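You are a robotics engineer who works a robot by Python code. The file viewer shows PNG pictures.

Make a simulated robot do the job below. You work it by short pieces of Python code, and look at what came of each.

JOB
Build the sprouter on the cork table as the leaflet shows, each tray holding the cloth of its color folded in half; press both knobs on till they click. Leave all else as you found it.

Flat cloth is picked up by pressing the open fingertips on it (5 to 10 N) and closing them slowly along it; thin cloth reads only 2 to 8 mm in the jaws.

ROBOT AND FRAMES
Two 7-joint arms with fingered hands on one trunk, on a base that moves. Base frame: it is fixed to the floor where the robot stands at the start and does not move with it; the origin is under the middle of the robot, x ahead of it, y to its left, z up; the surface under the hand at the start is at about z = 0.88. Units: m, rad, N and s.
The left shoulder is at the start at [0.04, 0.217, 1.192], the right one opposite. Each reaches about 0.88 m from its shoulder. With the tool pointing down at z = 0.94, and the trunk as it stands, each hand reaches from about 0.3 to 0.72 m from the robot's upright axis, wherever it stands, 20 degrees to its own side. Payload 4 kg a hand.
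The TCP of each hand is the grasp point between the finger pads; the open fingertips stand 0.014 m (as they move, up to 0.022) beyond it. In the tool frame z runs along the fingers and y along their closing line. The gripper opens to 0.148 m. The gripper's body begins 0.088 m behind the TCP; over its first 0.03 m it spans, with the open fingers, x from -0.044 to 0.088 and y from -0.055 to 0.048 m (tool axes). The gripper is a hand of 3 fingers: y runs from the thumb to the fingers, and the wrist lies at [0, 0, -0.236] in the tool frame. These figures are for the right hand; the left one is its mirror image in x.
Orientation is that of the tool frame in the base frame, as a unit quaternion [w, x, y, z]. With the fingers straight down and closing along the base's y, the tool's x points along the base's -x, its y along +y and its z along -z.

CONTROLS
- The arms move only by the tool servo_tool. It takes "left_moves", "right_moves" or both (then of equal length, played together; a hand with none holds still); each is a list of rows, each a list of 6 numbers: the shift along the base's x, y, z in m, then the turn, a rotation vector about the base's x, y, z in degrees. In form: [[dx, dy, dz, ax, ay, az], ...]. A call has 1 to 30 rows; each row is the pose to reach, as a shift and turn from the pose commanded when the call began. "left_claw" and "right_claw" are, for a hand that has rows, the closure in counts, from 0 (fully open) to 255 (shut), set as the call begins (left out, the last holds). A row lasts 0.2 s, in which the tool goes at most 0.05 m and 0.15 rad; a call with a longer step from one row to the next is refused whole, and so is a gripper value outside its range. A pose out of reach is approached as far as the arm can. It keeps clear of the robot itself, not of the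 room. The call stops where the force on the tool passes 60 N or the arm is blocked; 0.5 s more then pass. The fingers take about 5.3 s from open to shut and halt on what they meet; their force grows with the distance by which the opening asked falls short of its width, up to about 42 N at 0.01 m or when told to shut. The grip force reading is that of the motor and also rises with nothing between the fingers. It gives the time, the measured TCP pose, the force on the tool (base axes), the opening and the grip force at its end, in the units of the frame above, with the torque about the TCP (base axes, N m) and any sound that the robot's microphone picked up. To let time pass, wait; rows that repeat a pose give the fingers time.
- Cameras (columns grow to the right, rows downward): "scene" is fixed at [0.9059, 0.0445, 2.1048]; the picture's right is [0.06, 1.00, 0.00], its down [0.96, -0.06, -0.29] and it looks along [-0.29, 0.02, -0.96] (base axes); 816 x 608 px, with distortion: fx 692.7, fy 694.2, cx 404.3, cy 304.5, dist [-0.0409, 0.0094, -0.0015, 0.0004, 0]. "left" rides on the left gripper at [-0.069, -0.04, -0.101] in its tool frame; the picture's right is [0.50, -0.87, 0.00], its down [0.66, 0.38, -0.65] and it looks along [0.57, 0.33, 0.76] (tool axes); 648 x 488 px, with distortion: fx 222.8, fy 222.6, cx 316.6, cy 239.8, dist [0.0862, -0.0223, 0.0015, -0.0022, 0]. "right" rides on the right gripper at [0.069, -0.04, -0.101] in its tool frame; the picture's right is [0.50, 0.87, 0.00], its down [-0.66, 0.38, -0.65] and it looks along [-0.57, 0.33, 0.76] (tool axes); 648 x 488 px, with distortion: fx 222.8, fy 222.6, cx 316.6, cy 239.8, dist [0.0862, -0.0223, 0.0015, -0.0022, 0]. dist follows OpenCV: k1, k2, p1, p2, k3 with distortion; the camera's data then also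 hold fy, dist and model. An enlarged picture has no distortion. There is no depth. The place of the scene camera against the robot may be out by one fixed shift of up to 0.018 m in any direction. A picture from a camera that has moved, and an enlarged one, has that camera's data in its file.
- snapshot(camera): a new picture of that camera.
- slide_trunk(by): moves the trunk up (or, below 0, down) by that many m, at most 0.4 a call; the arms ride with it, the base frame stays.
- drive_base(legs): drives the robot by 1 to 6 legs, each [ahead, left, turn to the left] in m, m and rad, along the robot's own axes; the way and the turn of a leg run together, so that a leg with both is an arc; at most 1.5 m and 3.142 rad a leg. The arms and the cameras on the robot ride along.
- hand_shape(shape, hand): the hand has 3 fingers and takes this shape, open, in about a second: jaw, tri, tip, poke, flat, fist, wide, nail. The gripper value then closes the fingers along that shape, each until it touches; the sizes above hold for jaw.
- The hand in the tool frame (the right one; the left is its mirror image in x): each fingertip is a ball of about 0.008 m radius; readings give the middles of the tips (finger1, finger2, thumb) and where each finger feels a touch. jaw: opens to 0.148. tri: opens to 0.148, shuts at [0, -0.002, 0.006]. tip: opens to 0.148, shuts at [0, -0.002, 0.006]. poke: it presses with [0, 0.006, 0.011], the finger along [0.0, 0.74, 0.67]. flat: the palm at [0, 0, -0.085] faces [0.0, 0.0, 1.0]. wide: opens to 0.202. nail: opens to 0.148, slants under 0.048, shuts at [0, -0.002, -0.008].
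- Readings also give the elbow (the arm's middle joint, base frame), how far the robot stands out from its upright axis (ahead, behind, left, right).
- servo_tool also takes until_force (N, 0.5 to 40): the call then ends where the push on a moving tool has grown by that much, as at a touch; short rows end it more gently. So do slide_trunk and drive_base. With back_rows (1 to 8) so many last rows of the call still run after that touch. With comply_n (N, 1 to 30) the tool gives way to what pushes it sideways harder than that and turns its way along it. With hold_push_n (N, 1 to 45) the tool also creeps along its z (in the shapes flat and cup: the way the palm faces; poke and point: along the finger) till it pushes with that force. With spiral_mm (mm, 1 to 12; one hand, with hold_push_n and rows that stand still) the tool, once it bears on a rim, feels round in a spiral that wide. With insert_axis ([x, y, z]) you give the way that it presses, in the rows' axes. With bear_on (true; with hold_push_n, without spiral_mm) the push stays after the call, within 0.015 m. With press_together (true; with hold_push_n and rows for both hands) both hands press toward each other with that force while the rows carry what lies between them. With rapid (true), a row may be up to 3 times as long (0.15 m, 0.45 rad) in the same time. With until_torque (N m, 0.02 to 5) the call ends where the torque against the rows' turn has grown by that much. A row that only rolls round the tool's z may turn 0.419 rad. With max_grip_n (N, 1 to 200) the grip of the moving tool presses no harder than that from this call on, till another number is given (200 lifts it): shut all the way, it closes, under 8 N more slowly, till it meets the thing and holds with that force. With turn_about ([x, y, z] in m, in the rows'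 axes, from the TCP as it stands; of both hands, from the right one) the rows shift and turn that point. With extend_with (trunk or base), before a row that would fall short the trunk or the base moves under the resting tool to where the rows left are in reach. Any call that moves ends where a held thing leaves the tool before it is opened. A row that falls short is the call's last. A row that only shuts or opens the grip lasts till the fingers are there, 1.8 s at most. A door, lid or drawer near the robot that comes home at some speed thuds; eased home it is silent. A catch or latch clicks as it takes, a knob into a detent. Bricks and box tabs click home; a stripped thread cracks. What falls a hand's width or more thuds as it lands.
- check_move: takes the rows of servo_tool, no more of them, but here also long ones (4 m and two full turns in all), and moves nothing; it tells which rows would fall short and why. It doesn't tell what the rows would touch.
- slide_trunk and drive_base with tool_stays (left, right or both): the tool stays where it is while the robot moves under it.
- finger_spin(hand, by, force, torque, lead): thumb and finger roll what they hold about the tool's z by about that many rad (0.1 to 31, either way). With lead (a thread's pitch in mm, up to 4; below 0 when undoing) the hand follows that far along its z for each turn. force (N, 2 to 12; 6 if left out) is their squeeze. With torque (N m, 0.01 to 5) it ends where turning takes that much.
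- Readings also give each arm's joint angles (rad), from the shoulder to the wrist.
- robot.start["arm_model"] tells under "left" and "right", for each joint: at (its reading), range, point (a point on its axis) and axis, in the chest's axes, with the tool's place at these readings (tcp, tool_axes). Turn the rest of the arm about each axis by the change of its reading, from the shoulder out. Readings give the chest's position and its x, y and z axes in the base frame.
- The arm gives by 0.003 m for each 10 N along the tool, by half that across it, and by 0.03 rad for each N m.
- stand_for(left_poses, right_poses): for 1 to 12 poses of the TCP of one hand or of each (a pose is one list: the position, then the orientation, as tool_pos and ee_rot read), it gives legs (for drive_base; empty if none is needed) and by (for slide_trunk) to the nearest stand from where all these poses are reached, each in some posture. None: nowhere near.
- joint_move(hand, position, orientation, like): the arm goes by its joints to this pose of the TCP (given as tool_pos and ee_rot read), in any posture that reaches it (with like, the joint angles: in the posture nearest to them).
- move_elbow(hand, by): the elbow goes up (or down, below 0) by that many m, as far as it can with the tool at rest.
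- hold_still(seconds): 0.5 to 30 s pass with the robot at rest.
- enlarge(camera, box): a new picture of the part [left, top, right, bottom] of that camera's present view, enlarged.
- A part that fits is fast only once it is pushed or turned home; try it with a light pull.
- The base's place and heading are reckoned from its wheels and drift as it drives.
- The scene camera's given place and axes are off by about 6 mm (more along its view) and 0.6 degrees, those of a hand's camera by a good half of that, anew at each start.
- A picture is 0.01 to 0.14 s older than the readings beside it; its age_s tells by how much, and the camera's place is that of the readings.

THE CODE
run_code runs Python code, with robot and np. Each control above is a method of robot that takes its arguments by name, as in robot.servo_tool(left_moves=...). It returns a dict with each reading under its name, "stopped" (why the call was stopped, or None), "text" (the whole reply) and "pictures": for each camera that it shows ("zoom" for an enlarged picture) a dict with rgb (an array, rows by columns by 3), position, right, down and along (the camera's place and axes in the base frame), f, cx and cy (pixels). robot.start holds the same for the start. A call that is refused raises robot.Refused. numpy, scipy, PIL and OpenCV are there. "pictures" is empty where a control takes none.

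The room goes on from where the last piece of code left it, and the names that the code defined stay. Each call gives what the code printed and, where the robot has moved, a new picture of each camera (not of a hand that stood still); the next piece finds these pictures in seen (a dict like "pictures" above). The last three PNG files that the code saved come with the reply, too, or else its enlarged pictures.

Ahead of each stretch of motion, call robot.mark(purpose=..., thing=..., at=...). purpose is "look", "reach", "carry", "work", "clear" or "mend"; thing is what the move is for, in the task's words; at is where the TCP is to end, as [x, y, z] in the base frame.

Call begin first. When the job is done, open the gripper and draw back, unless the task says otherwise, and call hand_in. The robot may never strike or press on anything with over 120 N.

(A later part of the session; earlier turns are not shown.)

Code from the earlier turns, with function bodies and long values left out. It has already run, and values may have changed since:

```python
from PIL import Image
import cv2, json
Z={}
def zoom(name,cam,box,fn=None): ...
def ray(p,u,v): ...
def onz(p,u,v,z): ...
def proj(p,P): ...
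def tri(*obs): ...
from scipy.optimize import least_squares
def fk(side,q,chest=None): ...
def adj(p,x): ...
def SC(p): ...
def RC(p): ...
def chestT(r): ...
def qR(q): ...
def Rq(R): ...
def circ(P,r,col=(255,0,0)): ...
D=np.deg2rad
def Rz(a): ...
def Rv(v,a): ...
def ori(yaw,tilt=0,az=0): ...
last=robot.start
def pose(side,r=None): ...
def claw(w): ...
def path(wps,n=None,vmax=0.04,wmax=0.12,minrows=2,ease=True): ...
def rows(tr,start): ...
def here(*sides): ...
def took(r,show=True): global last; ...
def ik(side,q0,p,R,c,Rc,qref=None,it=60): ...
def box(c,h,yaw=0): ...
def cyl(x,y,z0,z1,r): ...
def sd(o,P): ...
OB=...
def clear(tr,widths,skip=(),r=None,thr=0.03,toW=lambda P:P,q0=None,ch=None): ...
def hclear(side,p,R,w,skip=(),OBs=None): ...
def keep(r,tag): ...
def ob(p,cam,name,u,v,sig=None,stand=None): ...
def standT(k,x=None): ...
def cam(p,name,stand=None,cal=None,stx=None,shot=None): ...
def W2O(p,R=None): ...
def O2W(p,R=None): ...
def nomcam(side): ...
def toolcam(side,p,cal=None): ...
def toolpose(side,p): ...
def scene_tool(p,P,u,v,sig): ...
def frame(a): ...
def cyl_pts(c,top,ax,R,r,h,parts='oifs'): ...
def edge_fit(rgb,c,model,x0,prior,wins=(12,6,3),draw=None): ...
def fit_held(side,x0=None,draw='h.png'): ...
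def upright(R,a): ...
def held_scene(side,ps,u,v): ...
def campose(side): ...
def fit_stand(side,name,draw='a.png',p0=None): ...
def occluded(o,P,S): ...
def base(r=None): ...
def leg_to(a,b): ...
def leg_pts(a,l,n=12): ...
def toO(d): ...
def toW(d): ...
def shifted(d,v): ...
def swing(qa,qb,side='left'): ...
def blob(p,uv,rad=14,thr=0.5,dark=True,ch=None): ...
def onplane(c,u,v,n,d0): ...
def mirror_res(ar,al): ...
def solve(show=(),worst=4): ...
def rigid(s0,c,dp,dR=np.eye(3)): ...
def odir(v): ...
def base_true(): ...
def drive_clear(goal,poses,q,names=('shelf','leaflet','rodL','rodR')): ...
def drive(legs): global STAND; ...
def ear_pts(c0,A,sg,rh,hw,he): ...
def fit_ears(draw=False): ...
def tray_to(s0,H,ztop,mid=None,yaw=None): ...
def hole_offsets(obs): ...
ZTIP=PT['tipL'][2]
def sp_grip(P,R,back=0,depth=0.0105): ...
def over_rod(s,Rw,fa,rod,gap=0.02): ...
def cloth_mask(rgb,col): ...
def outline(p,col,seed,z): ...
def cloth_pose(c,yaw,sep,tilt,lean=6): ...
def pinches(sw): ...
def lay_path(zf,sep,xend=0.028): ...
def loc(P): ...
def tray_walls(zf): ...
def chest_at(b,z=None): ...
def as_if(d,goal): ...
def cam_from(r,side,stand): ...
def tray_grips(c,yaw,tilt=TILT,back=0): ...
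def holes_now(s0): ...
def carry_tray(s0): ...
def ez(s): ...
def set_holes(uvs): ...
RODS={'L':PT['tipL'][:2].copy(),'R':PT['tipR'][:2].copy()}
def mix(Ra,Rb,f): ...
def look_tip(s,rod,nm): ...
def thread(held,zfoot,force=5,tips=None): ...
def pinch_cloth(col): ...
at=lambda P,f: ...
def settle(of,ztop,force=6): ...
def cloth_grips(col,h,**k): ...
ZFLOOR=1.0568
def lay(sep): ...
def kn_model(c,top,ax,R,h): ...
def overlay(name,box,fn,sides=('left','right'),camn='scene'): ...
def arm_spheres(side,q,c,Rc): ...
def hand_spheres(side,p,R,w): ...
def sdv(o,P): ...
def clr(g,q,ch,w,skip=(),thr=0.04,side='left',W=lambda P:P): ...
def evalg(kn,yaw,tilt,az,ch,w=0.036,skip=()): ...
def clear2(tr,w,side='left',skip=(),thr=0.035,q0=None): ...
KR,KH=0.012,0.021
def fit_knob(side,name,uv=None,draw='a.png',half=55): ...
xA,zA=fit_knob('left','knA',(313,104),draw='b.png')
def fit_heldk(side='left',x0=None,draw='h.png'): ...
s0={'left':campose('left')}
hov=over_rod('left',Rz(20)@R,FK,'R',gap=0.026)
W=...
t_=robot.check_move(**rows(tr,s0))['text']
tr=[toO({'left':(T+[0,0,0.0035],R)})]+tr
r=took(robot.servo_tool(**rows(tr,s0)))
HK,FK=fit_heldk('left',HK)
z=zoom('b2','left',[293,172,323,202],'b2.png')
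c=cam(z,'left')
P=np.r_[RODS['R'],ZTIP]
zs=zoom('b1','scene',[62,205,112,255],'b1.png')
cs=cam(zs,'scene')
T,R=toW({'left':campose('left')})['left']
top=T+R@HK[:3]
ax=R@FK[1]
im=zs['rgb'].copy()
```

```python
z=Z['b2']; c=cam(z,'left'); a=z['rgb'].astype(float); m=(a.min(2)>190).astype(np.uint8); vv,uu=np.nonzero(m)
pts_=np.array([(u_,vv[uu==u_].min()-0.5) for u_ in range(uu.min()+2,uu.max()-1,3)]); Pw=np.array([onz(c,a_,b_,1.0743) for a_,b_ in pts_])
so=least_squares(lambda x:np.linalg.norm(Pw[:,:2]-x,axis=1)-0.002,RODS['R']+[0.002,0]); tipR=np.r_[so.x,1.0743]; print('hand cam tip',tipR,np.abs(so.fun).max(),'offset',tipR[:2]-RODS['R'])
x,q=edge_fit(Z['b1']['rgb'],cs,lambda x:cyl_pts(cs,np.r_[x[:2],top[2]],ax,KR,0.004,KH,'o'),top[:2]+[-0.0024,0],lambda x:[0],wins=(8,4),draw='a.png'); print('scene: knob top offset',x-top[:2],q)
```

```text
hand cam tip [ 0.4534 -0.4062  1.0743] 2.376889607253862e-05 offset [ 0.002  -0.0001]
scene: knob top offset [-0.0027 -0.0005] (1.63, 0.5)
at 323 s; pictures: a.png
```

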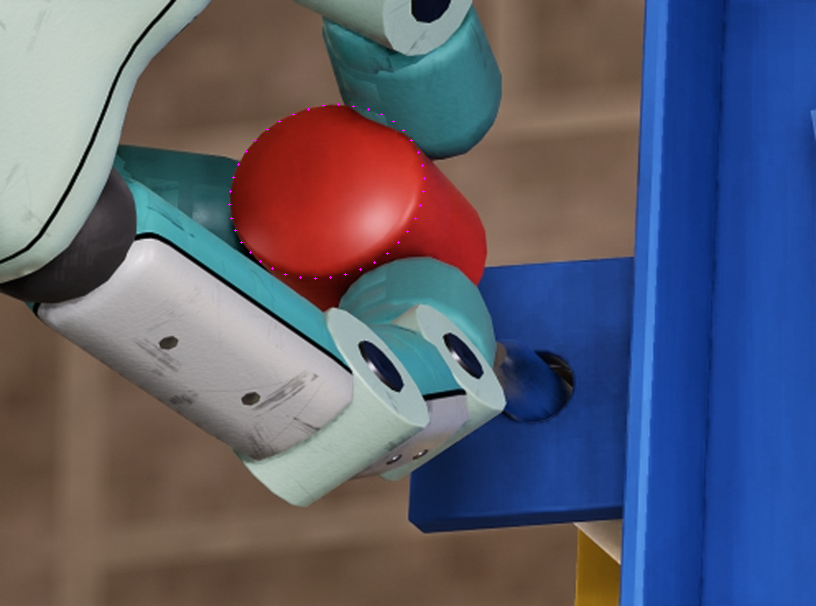

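```python
tipR=np.r_[RODS['R']+[0.0022,0.0001],1.0743]
s0={'left':campose('left')}; Ru=upright(s0['left'][1],FK[1]); tO=W2O(tipR)
def kpose(zf): return {'left':(np.r_[tO[:2],zf-1.0743+tO[2]]-Ru@FK[0],Ru)}
TWs=tray_walls(ZFLOOR)
for zf in(1.07,1.058,1.054):
    print(zf,[hclear('left',*O2W(*kpose(zf)['left']),w,OBs=TWs) for w in(0.02,0.028,0.034)])
tr=path([s0,kpose(1.088),kpose(1.079)],vmax=0.007,wmax=0.03,ease=False)+path([kpose(1.079),kpose(1.056)],vmax=0.003,ease=False)
robot.mark(purpose='carry',thing='red knob onto the rod',at=list(map(float,kpose(1.058)['left'][0])))
r=took(robot.servo_tool(**rows(tr,s0),until_force=4)); print(r['left_fingertips'],r.get('left_touch'))
HK2,FK2=fit_heldk('left',HK)
```

```text
1.07 [(0.0063, 'sideR', 'ftip'), (0.0046, 'sideR', 'ftip'), (0.0033, 'sideR', 'ftip')]
1.058 [(0.0047, 'sideR', 'thumbtip'), (0.0027, 'sideR', 'thumbtip'), (0.0011, 'sideR', 'thumbtip')]
1.054 [(0.0027, 'sideR', 'fd'), (0.0013, 'sideR', 'fd'), (0.0005, 'sideR', 'fd')]
t 326.6 stopped: stopped in row 13 (left hand): the force on the tool changed by as much as was asked; the commanded pose now lies on the row's line, as far along as the tool got
  left [0.4762, -0.4033, 1.0827] F [1.1, 0.0, 1.9] M [-0.06, -0.12, -0.04] w 0.0203 g 13.7
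  right [0.898, 0.3569, 1.1406] F [-0.2, -1.1, 0.0] M [0.2, -0.05, 0.0] w 0.0281 g 0.1
  | left_touch: [[-0.0101, 0.004, 0.0048], [0.0102, 0.005, 0.0069], [-0.0002, -0.0115, 0.0048]]
  | left joints allow a turn about the tool's z of: [1.92, -4.014]
  | stopped in row 13 (left hand): the force on the tool changed by as much as was asked; the commanded pose now lies on the row's line, as far along as the tool got
[[-0.0142, 0.0099, 0.0058], [0.0146, 0.0075, 0.0056], [-0.0007, -0.0172, 0.0043]] [[-0.0101, 0.004, 0.0048], [0.0102, 0.005, 0.0069], [-0.0002, -0.0115, 0.0048]]
held [ 0.0013 -0.002  -0.002  -0.1058  0.1841] (0.26, 0.88) axis in room [ 0.006  -0.0308 -0.9995] foot [ 0.4532 -0.4062  1.064 ]
at 327 s; pictures: scene, left, h.png
```

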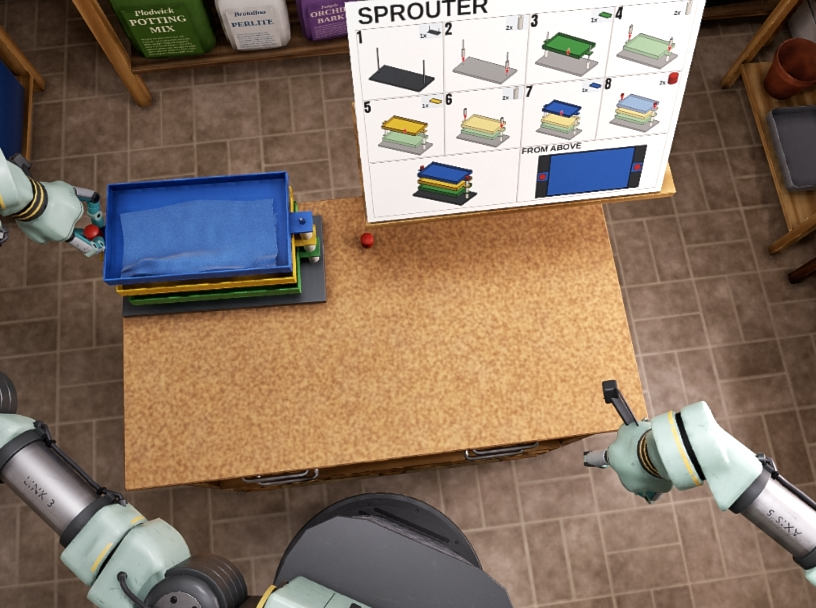

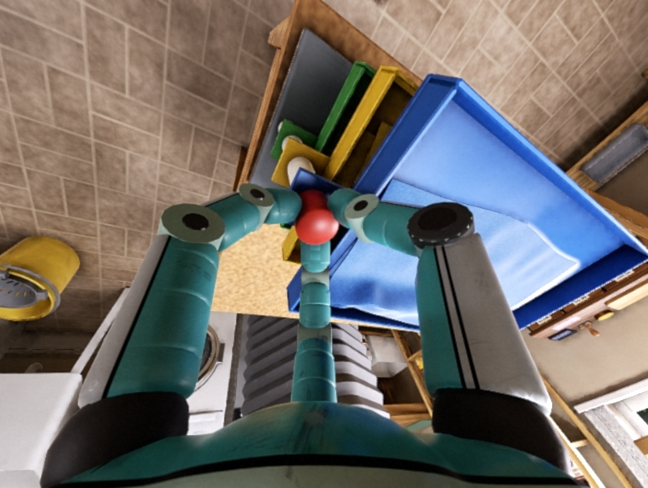

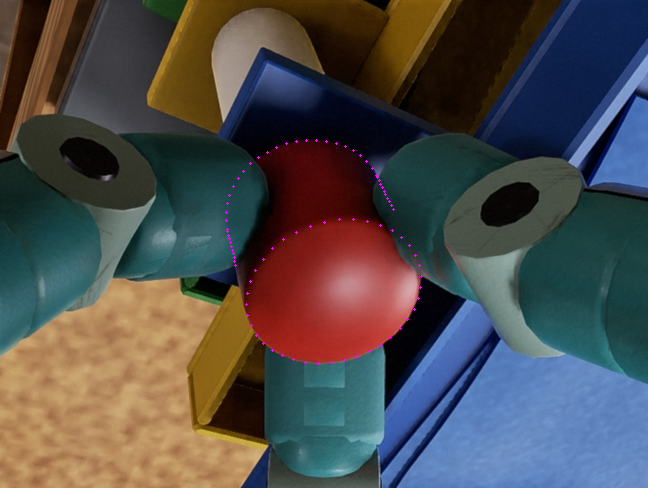

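```python
s0={'left':campose('left')}; p0,R0_=s0['left']; tz=R0_[:,2]; dn=np.array([0,0,-1.]); dpush=(dn+tz*(tz@dn))/2
lat=odir([0.0004,0,0])
st=[p0+lat*min(1,i/2)+dn*0.002*i for i in range(1,4)]+[p0+lat+dn*0.006+dpush*0.0015*i for i in range(1,7)]
tr=[s0]+[{'left':(p_,R0_)} for p_ in st]
robot.mark(purpose='work',thing='press the red knob on till it clicks',at=list(map(float,p0+dn*0.006)))
r=took(robot.servo_tool(**rows(tr,s0),left_claw=255,max_grip_n=32,until_force=26)); print(r['left_fingertips'],r.get('left_touch'))
HK2,FK2=fit_heldk('left',HK2)
```

```text
t 329.1 stopped: None
  left [0.4765, -0.4028, 1.0789] F [-0.6, -4.0, 23.5] M [-0.01, -0.2, -0.04] w 0.0221 g 31.7
  right [0.8999, 0.3581, 1.1406] F [-0.1, -1.0, -0.2] M [0.17, -0.03, 0.0] w 0.0281 g 0.0
  | left_touch: [[-0.0104, 0.0068, 0.0042], [0.012, 0.0068, 0.0049], [-0.0001, -0.0125, 0.0049]]
  | left joints allow a turn about the tool's z of: [2.094, -4.014]
  | heard: snap
[[-0.0125, 0.0101, 0.0044], [0.0141, 0.008, 0.0044], [0.0008, -0.0163, 0.004]] [[-0.0104, 0.0068, 0.0042], [0.012, 0.0068, 0.0049], [-0.0001, -0.0125, 0.0049]]
held [ 0.0015 -0.0018 -0.0045 -0.1245  0.1803] (0.49, 0.89) axis in room [-0.0182 -0.0422 -0.9989] foot [ 0.4534 -0.4061  1.0626]
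at 329 s; pictures: scene, left, h.png
```

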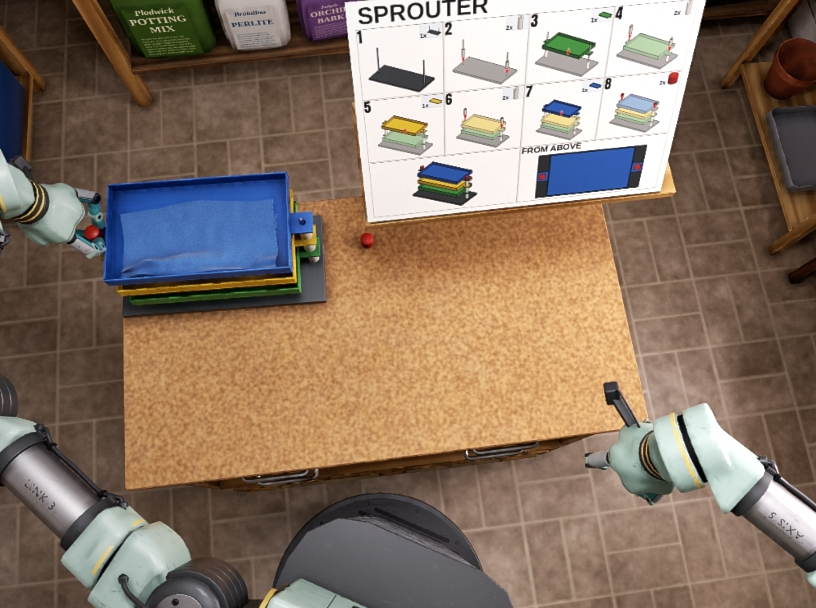

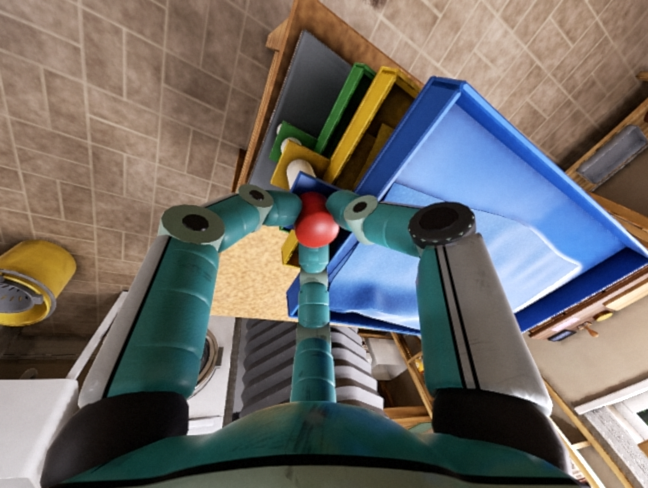

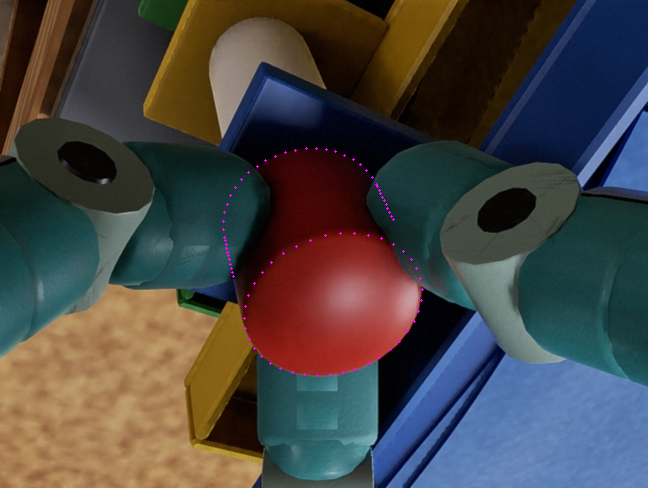

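```python
print(last['left_tool_pos'], st[-1])
up=-(dpush*0.009+dn*0.0045)
rw=[[*map(float,up*f),0,0,0] for f in(0.3,0.6,0.85,1,1,1)]
robot.mark(purpose='work',thing='light pull on the red knob to check that it holds',at=list(map(float,st[-1]+up)))
r=took(robot.servo_tool(left_moves=rw)); print(r['left_fingertips'],r.get('left_touch'))
HK2,FK2=fit_heldk('left',HK2)
```

```text
[0.4765, -0.4028, 1.0789] [ 0.477  -0.4029  1.0677]
t 330.3 stopped: None
  left [0.4762, -0.403, 1.0801] F [1.4, 1.2, -1.2] M [0.08, -0.22, -0.06] w 0.0221 g 31.7
  right [0.8981, 0.3571, 1.1408] F [-0.3, -1.0, -0.1] M [0.17, -0.07, 0.0] w 0.0281 g 0.1
  | left_mean force: [1.82, 0.95, -0.21]
  | left_touch: [[-0.0101, 0.0064, 0.0043], [0.0113, 0.0064, 0.005], [-0.0002, -0.0113, 0.0046]]
  | right_mean force: [-0.37, -1.05, -0.24]
  | left joints allow a turn about the tool's z of: [1.92, -4.014]
[[-0.0131, 0.0088, 0.005], [0.0141, 0.008, 0.0044], [0.0008, -0.0163, 0.004]] [[-0.0101, 0.0064, 0.0043], [0.0113, 0.0064, 0.005], [-0.0002, -0.0113, 0.0046]]
held [ 0.0017 -0.0013 -0.0032 -0.1319  0.1573] (0.51, 0.88) axis in room [-0.0281 -0.0387 -0.9989] foot [ 0.4534 -0.4063  1.0625]
at 330 s; pictures: scene, h.png
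```

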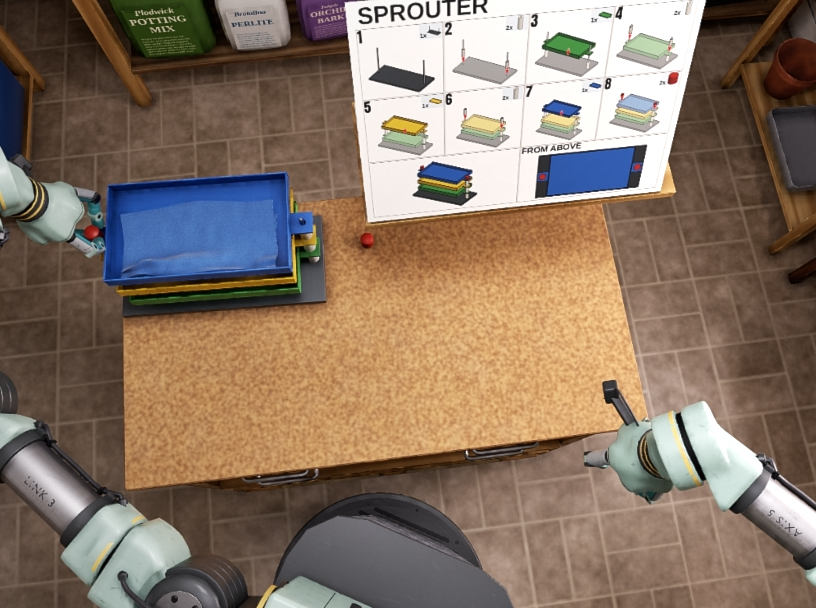

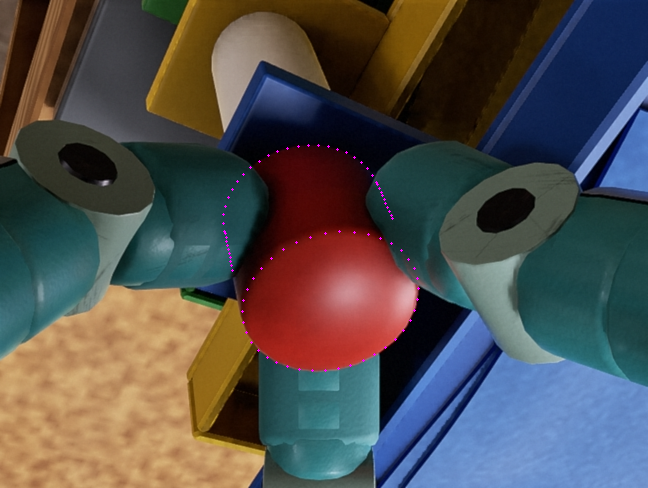

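```python
rw=[[0.0003,0.0002,z_,0,0,0] for z_ in(0.001,0.0017,0.0017,0.0017,0.0017)]
r=took(robot.servo_tool(left_moves=rw))
HK2,FK2=fit_heldk('left',HK2)
```

```text
t 331.4 stopped: None
  left [0.4763, -0.403, 1.0803] F [-0.6, 0.5, -5.1] M [0.12, -0.25, -0.05] w 0.0218 g 32.4
  right [0.8977, 0.3569, 1.1407] F [-0.5, -0.9, -0.2] M [0.16, -0.11, 0.01] w 0.0281 g 0.1
  | left_mean force: [-0.36, 0.65, -4.91]
  | left_touch: [[-0.0101, 0.0057, 0.0039], [0.0099, 0.0055, 0.0055], [-0.0004, -0.0116, 0.0049]]
  | right_mean force: [-0.34, -1.11, -0.23]
  | left joints allow a turn about the tool's z of: [1.92, -4.014]
held [ 0.0013 -0.0014 -0.0032 -0.1198  0.17  ] (0.48, 0.87) axis in room [-0.0127 -0.0341 -0.9993] foot [ 0.4535 -0.4065  1.0626]
at 331 s; pictures: scene, h.png
```

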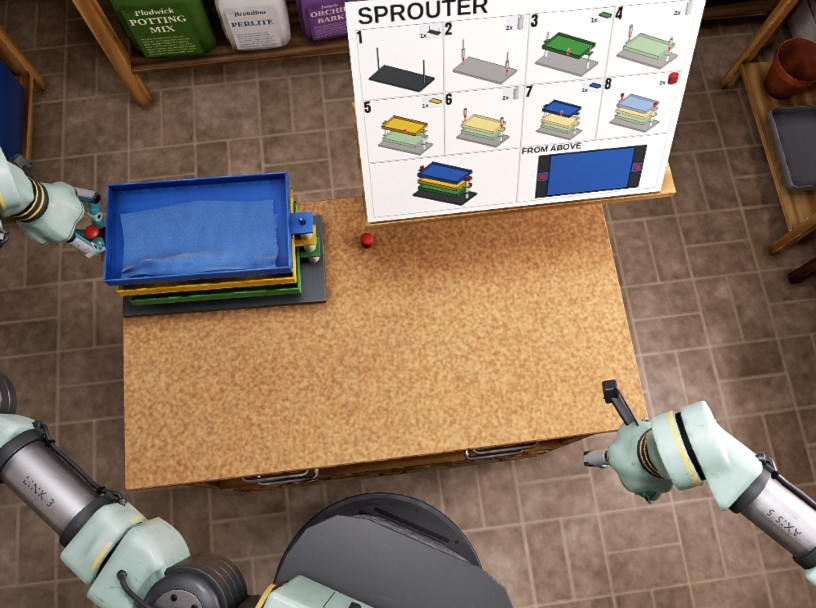

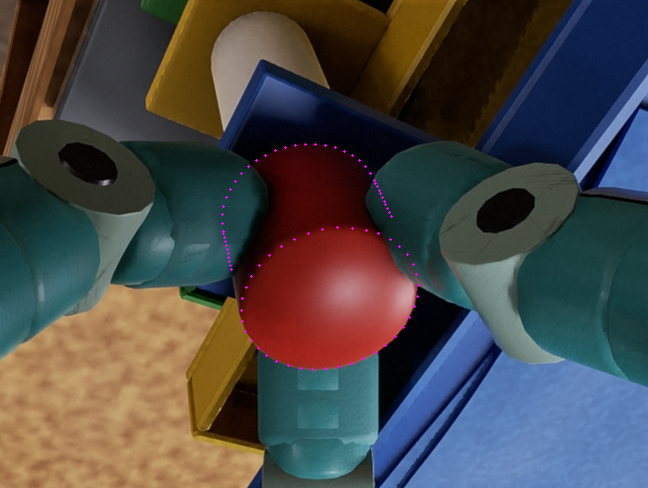

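```python
OB.pop('knB',None); OB['knobR']=('cyl',RODS['R'],1.0626,1.0836,0.012)
xA=np.r_[xA[:2],0.9015]; ch=chestT(last); qB=np.array([1.35,0.69,-1.64,1.32,-2.07,1.32,-0.14]); res=[]
for yaw in(215,220,225,230,235):
  for tilt in(10,11,12):
    for az in(-50,-60,-70,-80):
        Rg=ori(yaw,tilt,az); g=sp_grip(xA,Rg,depth=0.0058); uu=np.array([np.cos(D(yaw-210)),np.sin(D(yaw-210)),0]); b={}
        for d_,h_ in((0,0.003),(0.02,0.005),(0.04,0.006)):
            x_=toO({'left':(g[0]+d_*uu+[0,0,h_],Rg)})['left']; q,e=ik('left',qB,*x_,*ch)
            for k,v in clr(x_,q,ch,0.044,('knA','table'),0.04,'left',O2W).items(): b[k]=min(b.get(k,(9,)),(*v,d_))
        res.append((min(v[0] for v in b.values()),yaw,tilt,az,round(float(e),4),round(q[3],2),b))
res.sort(key=lambda t:-t[0])
for t in res[:6]: print(t)
for yaw,az in((180,-105),(300,15)):
    Rg=ori(yaw,11,az); g=sp_grip(np.r_[RODS['L'],1.0836],Rg,depth=0.008); x_=toO({'left':g})['left']; q,e=ik('left',qB,*x_,*ch,it=200)
    print(yaw,[hclear('left',*g,w,OBs=TWs) for w in(0.02,0.03)],round(e,4),q.round(2),clr(x_,q,ch,0.03,('built','ears','rodL','spacerL'),0.06,'left',O2W))
```

```text
(0.016, 220, 11, -60, 0.0, np.float64(1.23), {'shelf': (0.018, 'wrist', 0.04), 'post1': (0.017, 'cam', 0), 'plate': (0.033, 'fd', 0), 'rodL': (0.03, 'fk', 0.04), 'built': (0.035, 'forearm', 0), 'spacerL': (0.024, 'fk', 0.04), 'ears': (0.016, 'fk', 0.02), 'leaflet': (0.037, 'wrist', 0.04)})
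(0.016, 220, 11, -70, 0.0, np.float64(1.19), {'shelf': (0.021, 'wrist', 0.04), 'post1': (0.016, 'cam', 0), 'plate': (0.032, 'fd', 0), 'rodL': (0.029, 'body190', 0), 'built': (0.034, 'forearm', 0), 'spacerL': (0.023, 'fk', 0.04), 'ears': (0.016, 'fk', 0.02), 'leaflet': (0.038, 'wrist', 0.04)})
(0.016, 220, 11, -80, 0.0001, np.float64(1.15), {'shelf': (0.02, 'wrist', 0.04), 'post1': (0.016, 'cam', 0), 'plate': (0.032, 'fd', 0), 'rodL': (0.029, 'body190', 0.02), 'built': (0.034, 'forearm', 0), 'spacerL': (0.023, 'fk', 0.04), 'ears': (0.017, 'fk', 0.02)})
(0.016, 220, 12, -50, 0.0, np.float64(1.28), {'shelf': (0.018, 'wrist', 0.04), 'post1': (0.018, 'cam', 0), 'plate': (0.034, 'fd', 0), 'rodL': (0.03, 'fk', 0.04), 'built': (0.034, 'forearm', 0), 'spacerL': (0.024, 'fk', 0.04), 'ears': (0.016, 'fk', 0.02), 'leaflet': (0.039, 'wrist', 0.04)})
(0.016, 220, 12, -70, 0.0, np.float64(1.2), {'shelf': (0.023, 'wrist', 0.02), 'post1': (0.018, 'cam', 0), 'plate': (0.032, 'fd', 0), 'rodL': (0.026, 'body190', 0), 'built': (0.032, 'forearm', 0), 'spacerL': (0.023, 'fk', 0.04), 'ears': (0.016, 'fk', 0.02)})
(0.016, 220, 12, -80, 0.0001, np.float64(1.16), {'shelf': (0.021, 'wrist', 0.04), 'post1': (0.018, 'cam', 0), 'plate': (0.031, 'fd', 0), 'rodL': (0.026, 'body190', 0), 'built': (0.032, 'forearm', 0), 'spacerL': (0.023, 'fk', 0.04), 'ears': (0.016, 'fk', 0.02)})
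180 [(0.0018, 'sideL', 'fd'), (0.0009, 'sideL', 'fd')] 0.0 [ 1.75  0.85 -1.76  1.19 -1.82  1.76 -1.34] {'shelf': (0.059, 'cam')}
300 [(0.0028, 'sideL', 'fd'), (0.0009, 'sideL', 'ftip')] 0.0 [ 1.68  0.85 -1.62  1.47 -2.3   1.91  0.98] {'shelf': (0.046, 'palm'), 'leaflet': (0.054, 'wrist')}
at 331 s; pictures: none, as the robot has not moved
```

```python
s0={'left':campose('left')}; p0,R0_=s0['left']; tz=R0_[:,2]
d1=np.array([0,0,-0.002]); 
rw=[[*map(float,d1),0,0,0]]*3+[[*map(float,v),0,0,0] for v in (np.array([0,0,0.004]),np.array([0,0,0.014]),odir([0.002,0.001,0.026]),odir([0.012,0.008,0.038]))]
robot.mark(purpose='clear',thing='red knob',at=list(map(float,p0+odir([0.012,0.008,0.038]))))
r=took(robot.servo_tool(left_moves=rw,left_claw=claw(0.031)))
zoom('b2','left',[255,130,375,250],'b2.png'); zoom('b1','scene',[62,195,132,265],'b1.png')
```

```text
t 334.0 stopped: None
  left [0.4891, -0.3945, 1.1209] F [-0.9, 0.0, 0.7] M [-0.01, -0.17, -0.03] w 0.0296 g 0.0
  right [0.8982, 0.357, 1.1406] F [-0.3, -0.6, 0.2] M [0.11, -0.08, 0.01] w 0.0281 g 0.1
  | left joints allow a turn about the tool's z of: [1.92, -4.014]
at 334 s; pictures: scene, left, b2.png, b1.png
```

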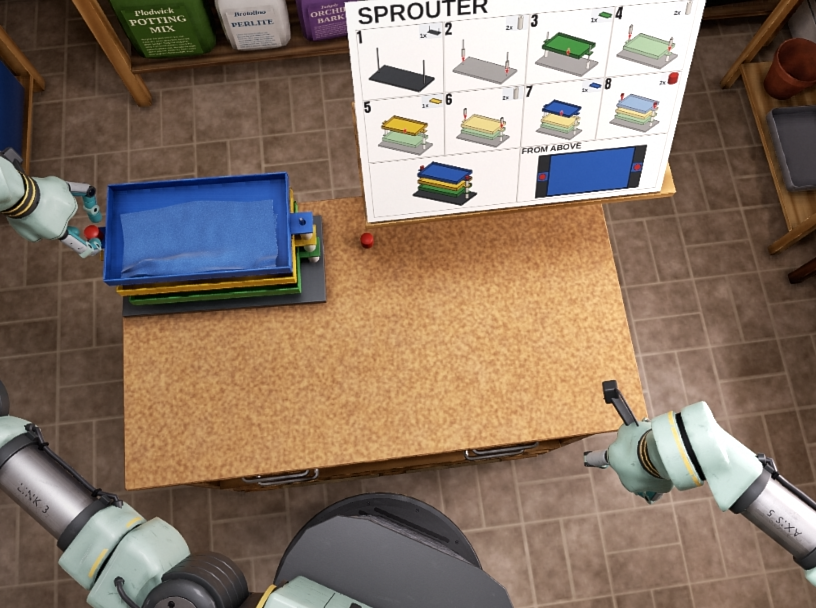

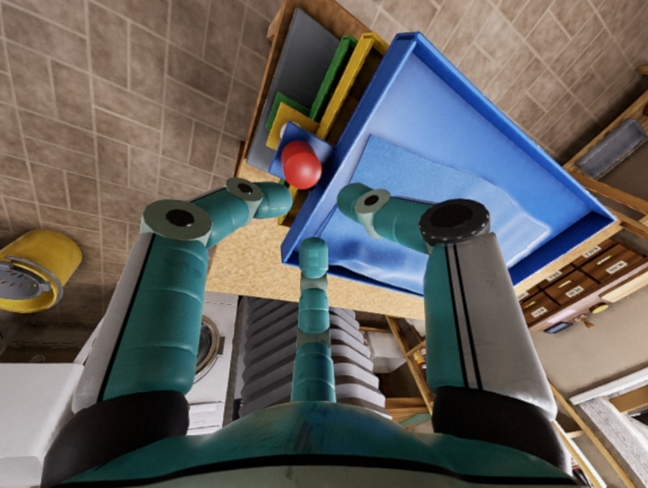

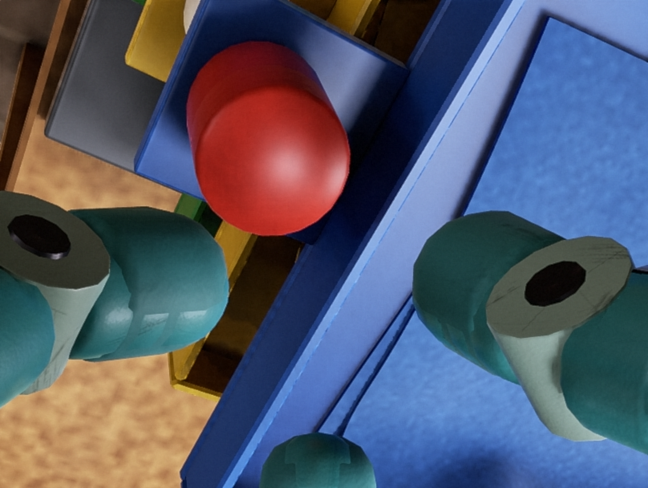

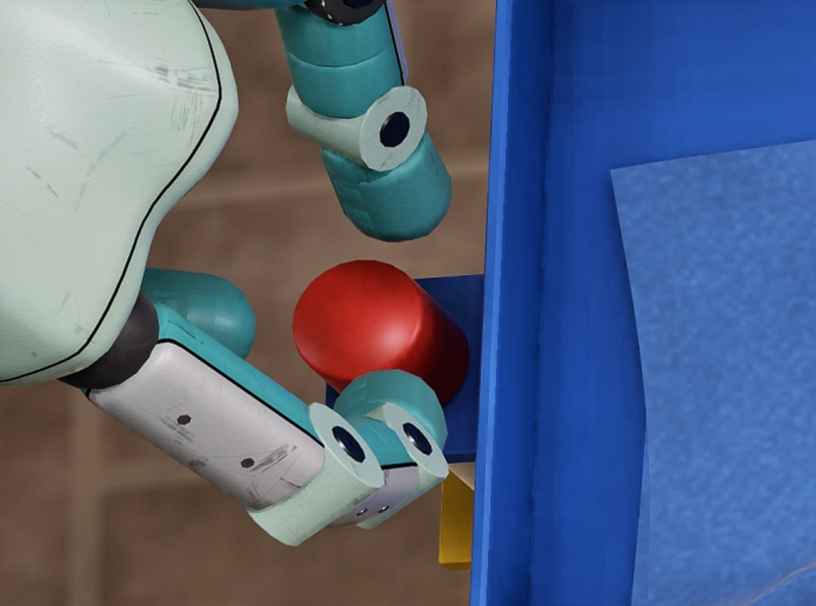

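```python
z=zoom('b2','left',[305,115,405,235],'b2.png'); c=cam(z,'left')
z3=zoom('b3','left',[340,100,600,300],'b3.png')
z1=zoom('b1','scene',[105,195,175,285],'b1.png')
```

```text
at 334 s; pictures: b2.png, b3.png, b1.png
```

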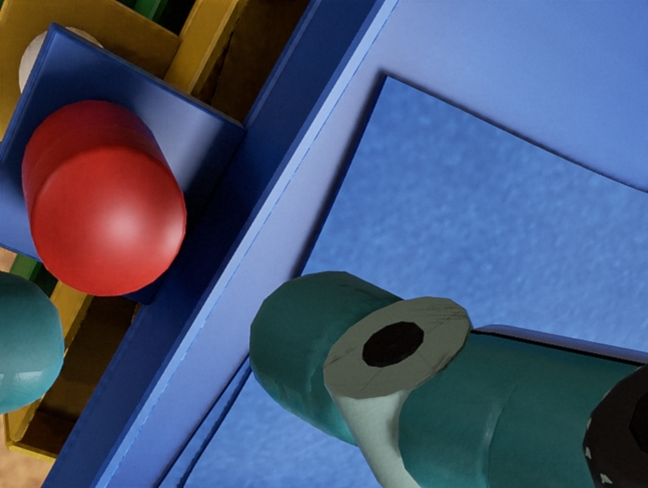

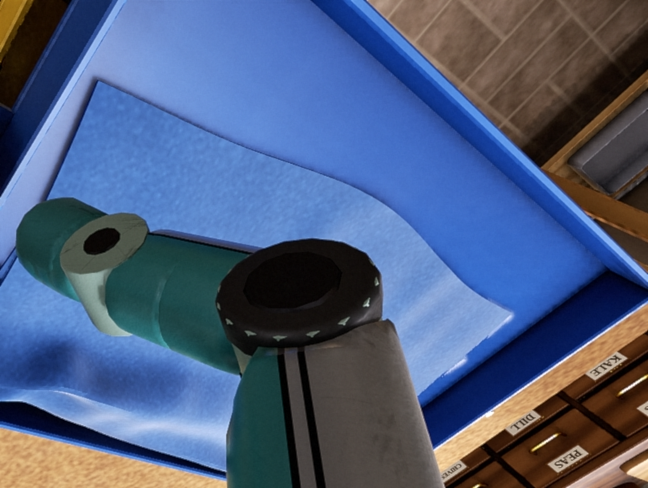

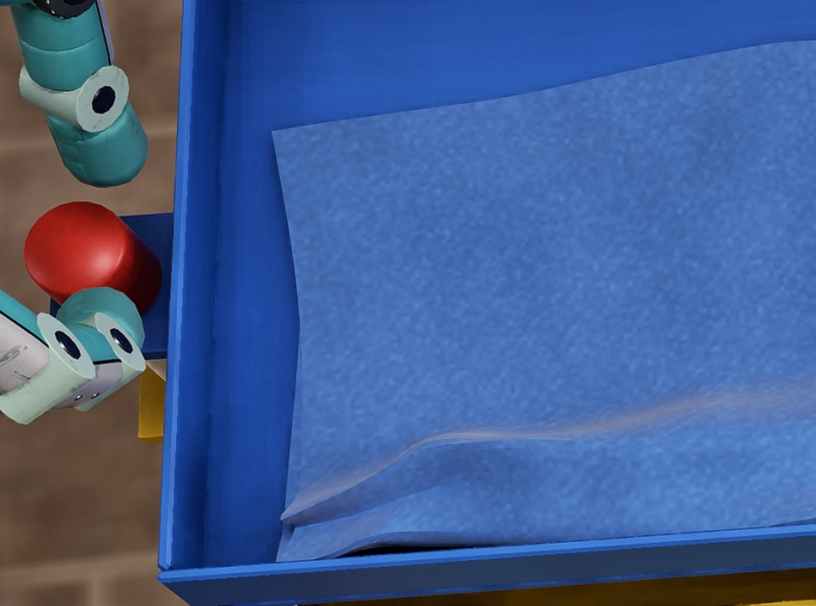

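```python
RgA=ori(222,11,-68); gA=sp_grip(xA,RgA,depth=0.0058); uA=np.array([np.cos(D(12)),np.sin(D(12)),0])
s0={'left':campose('left')}; T,R=toW(s0)['left']
preA=(gA[0]+0.045*uA+[0,0,0.008],ori(222,13,-62))
W=[(np.array([0.585,-0.265,1.135]),ori(235,10,-45)),(np.array([0.645,-0.10,1.06]),ori(229,13,-47)),(np.array([0.612,0.012,0.96]),ori(224,15,-52)),(gA[0]+0.11*uA+[0,-0.004,0.017],ori(222,16,-54)),preA]
tr1=path([s0]+[toO({'left':w}) for w in W],vmax=0.036,wmax=0.1); q=clear2(tr1,0.046,thr=0.04)
tr2=path([tr1[-1],toO({'left':(gA[0]+0.02*uA+[0,0,0.005],ori(222,12,-66))}),toO({'left':(gA[0]+[0,0,0.003],RgA)})],vmax=0.012,wmax=0.05); clear2(tr2,0.046,thr=0.04,q0=q)
t_=robot.check_move(**rows(tr1+tr2,s0))['text'] if len(tr1+tr2)<=30 else robot.check_move(**rows(tr1,s0))['text']; print(t_.split('\n')[0])
```

```text
n 23 ik 0.0001 [ 1.36  0.68 -1.63  1.27 -2.04  1.31 -0.14] {'rodR': (0.036, 'ftip', 0), 'built': (0.029, 'ftip', 0), 'knobR': (0.024, 'ftip', 0), 'table': (0.009, 'ftip', 22), 'shelf': (0.019, 'wrist', 20), 'leaflet': (0.036, 'wrist', 20), 'ears': (0.018, 'fk', 22), 'rodL': (0.029, 'fk', 22), 'knA': (0.02, 'ftip', 22), 'spacerL': (0.023, 'fk', 22)}
 n 6 ik 0.0001 [ 1.36  0.57 -1.63  0.93 -1.92  1.36 -0.43] {'shelf': (0.023, 'wrist', 0), 'leaflet': (0.039, 'wrist', 0), 'table': (0.005, 'ftip', 4), 'plate': (0.032, 'fd', 4), 'rodL': (0.028, 'fk', 1), 'knA': (0.007, 'ftip', 2), 'built': (0.034, 'forearm', 1), 'spacerL': (0.022, 'fk', 1), 'ears': (0.014, 'fk', 2), 'post1': (0.019, 'cam', 5)}
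every row is in reach
at 334 s; pictures: scene
```

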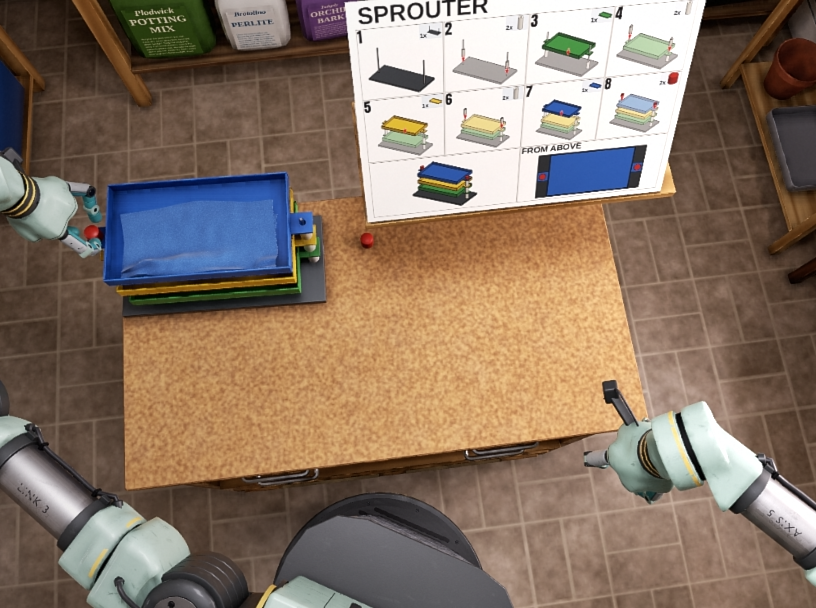

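```python
Wo=[toO({'left':w}) for w in W]
tra=path([s0]+Wo[:4],vmax=0.036,wmax=0.1,ease=False)
tra=[{'left':(s0['left'][0]+(tra[0]['left'][0]-s0['left'][0])*0.4,mix(s0['left'][1],tra[0]['left'][1],0.4))}]+tra
trb=path(Wo[3:],vmax=0.017,wmax=0.05,ease=False)
tr=tra+trb; clear2(tr,0.046,thr=0.03)
robot.mark(purpose='reach',thing='red knob (second one)',at=list(map(float,W2O(gA[0]))))
r=took(robot.servo_tool(**rows(tr,s0),left_claw=claw(0.046)))
xA2,zA=fit_knob('left','knA',draw='a.png')
overlay('b1',[200,130,420,350],'b1.png',('left',))
```

```text
n 25 ik 0.0 [ 1.36  0.68 -1.63  1.27 -2.04  1.31 -0.15] {'knobR': (0.026, 'ftip', 0), 'table': (0.009, 'ftip', 24), 'shelf': (0.02, 'wrist', 22), 'ears': (0.018, 'fk', 24), 'spacerL': (0.023, 'fk', 24), 'rodL': (0.029, 'fk', 24), 'knA': (0.02, 'ftip', 24)}
t 339.7 stopped: None
  left [0.492, 0.0394, 0.9104] F [-0.9, 0.0, 0.6] M [0.01, -0.15, -0.03] w 0.0452 g 0.1
  right [0.8986, 0.3579, 1.1405] F [-0.5, -0.5, -0.3] M [0.08, -0.11, 0.01] w 0.0281 g 0.1
  | left joints allow a turn about the tool's z of: [2.967, -3.491]
knA seen at [0.4135 0.0259 0.9016] (0.26, 0.88) expected [0.4128 0.0261 0.9016]
left wrist [ 0.4876 -0.012   1.1429] j6 axis [-0.5166 -0.7461  0.4202] forearm [-0.546   0.8061 -0.2283] 0.27936652317692146
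at 340 s; pictures: scene, left, a.png, b1.png
```

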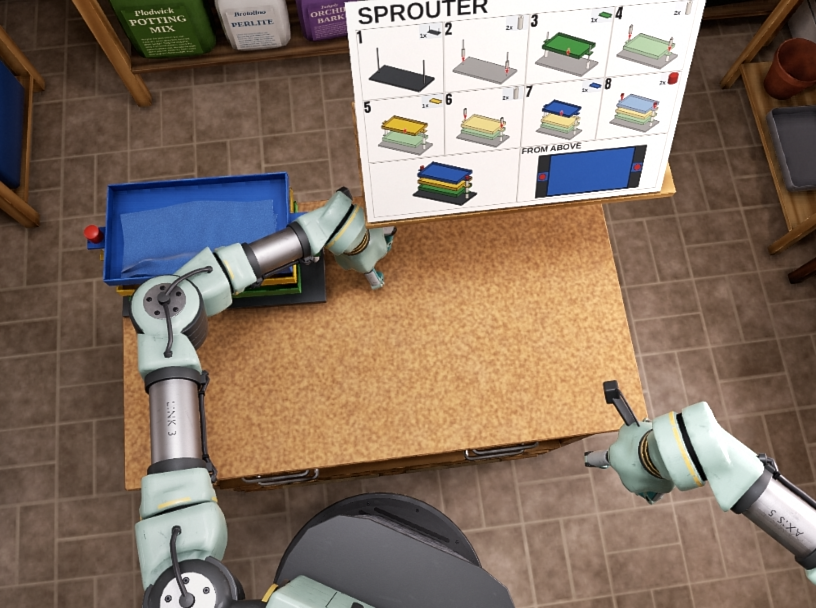

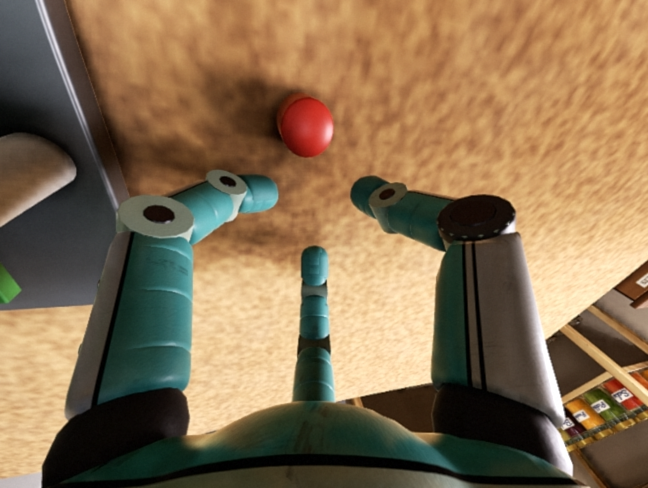

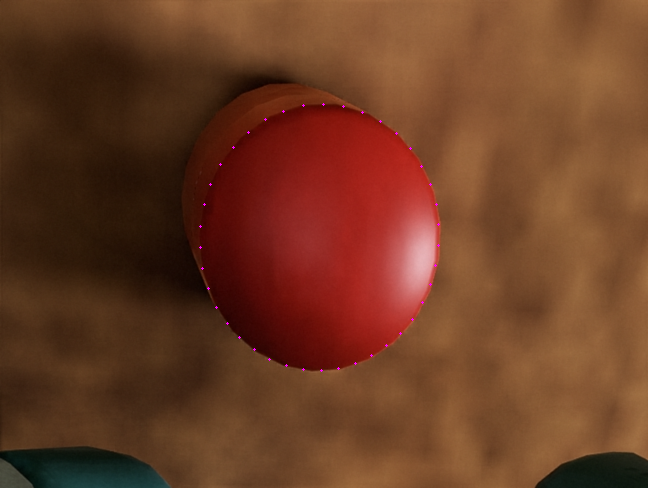

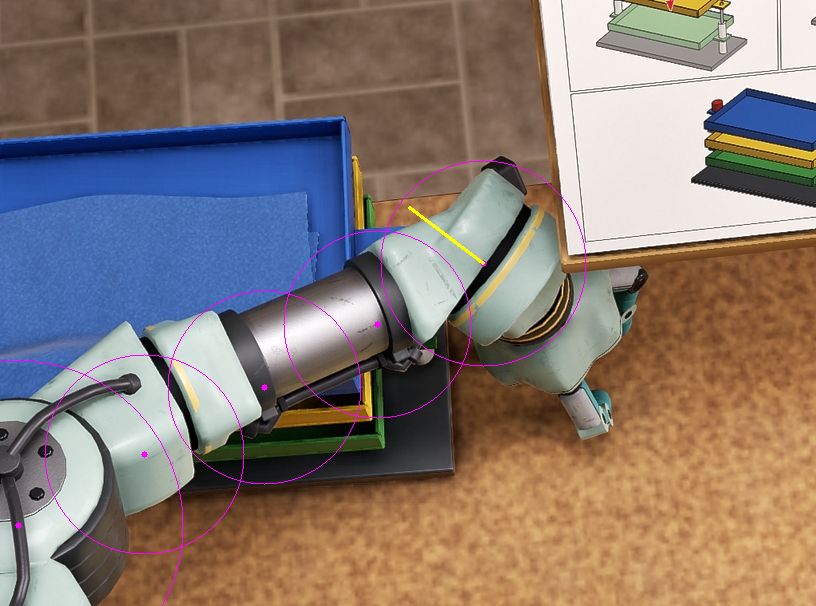

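```python
xA=np.array([0.4141,0.0259,0.9015]); gA=sp_grip(xA,RgA,depth=0.0060)
s0={'left':campose('left')}
tr=path([s0,toO({'left':(gA[0]+0.02*uA+[0,0,0.005],ori(222,12,-66))}),toO({'left':(gA[0]+[0,0,0.002],RgA)})],vmax=0.012,wmax=0.05); clear2(tr,0.046,thr=0.03)
r=took(robot.servo_tool(**rows(tr,s0),until_force=5))
if not r['stopped']:
    p=robot.enlarge(camera='left',box=[235,140,395,300])['pictures']['zoom']; c=cam(p,'left')
    x,q=edge_fit(p['rgb'],c,lambda x:cyl_pts(c,x[:3],np.array([0,0,-1.]),KR,0.004,KH,'ofs'),xA,lambda x:[(x[2]-0.9015)/0.003],wins=(12,5,3),draw='a.png'); print(x,q)
    if q[1]>0.8 and np.linalg.norm(x[:2]-xA[:2])<0.003:
        xA=np.r_[x[:2],0.9015]; gA=sp_grip(xA,RgA,depth=0.0060)
        s0={'left':campose('left')}; tr=path([s0,toO({'left':gA})],n=3,ease=False); tr=tr+[tr[-1]]*4
        r=took(robot.servo_tool(**rows(tr,s0),left_claw=255,max_grip_n=14)); print(r['left_fingertips'])
        T,R=toW({'left':campose('left')})['left']; a=R.T@[0,0,-1]; x0=np.r_[R.T@(xA-T),a[:2]/a[2]]; print(x0)
        HK,FK=fit_heldk('left',x0)
```

```text
n 7 ik 0.0001 [ 1.35  0.58 -1.61  0.94 -1.94  1.36 -0.42] {'shelf': (0.021, 'wrist', 0), 'table': (0.003, 'ftip', 6), 'rodL': (0.028, 'body190', 4), 'knA': (0.007, 'thumbtip', 3), 'spacerL': (0.023, 'fk', 1), 'ears': (0.015, 'fk', 2), 'post1': (0.019, 'cam', 6)}
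t 342.3 stopped: None
  left [0.4477, 0.0298, 0.9021] F [-1.1, -0.2, 0.8] M [0.05, -0.19, -0.06] w 0.0452 g 0.1
  right [0.8985, 0.358, 1.1405] F [-0.3, -0.6, -0.2] M [0.09, -0.09, 0.0] w 0.0281 g 0.1
  | left joints allow a turn about the tool's z of: [2.618, -3.491]
[0.4141 0.0258 0.9018] (0.48, 0.93)
t 344.7 stopped: None
  left [0.447, 0.0293, 0.901] F [-1.0, 0.1, 1.4] M [0.03, -0.17, -0.04] w 0.0198 g 13.8
  right [0.8986, 0.3581, 1.1405] F [-0.5, -0.6, -0.5] M [0.11, -0.11, -0.01] w 0.0281 g 0.1
  | left_mean force: [-1.01, -0.25, 1.17]
  | left_touch: [[-0.0096, 0.0068, 0.0062], [0.0115, 0.0058, 0.0054], [0.0011, -0.0121, 0.0052]]
  | right_mean force: [-0.54, -0.72, -0.34]
  | left joints allow a turn about the tool's z of: [2.618, -3.665]
[[-0.0138, 0.008, 0.0061], [0.0152, 0.0096, 0.0057], [0.0001, -0.0168, 0.0055]]
[ 0.0014 -0.0011 -0.0003 -0.0679  0.184 ]
held [ 0.0017 -0.0012 -0.0009 -0.0705  0.1321] (0.51, 0.88) axis in room [-0.036   0.0355 -0.9987] foot [0.4136 0.0266 0.8811]
at 345 s; pictures: scene, left, a.png, h.png
```

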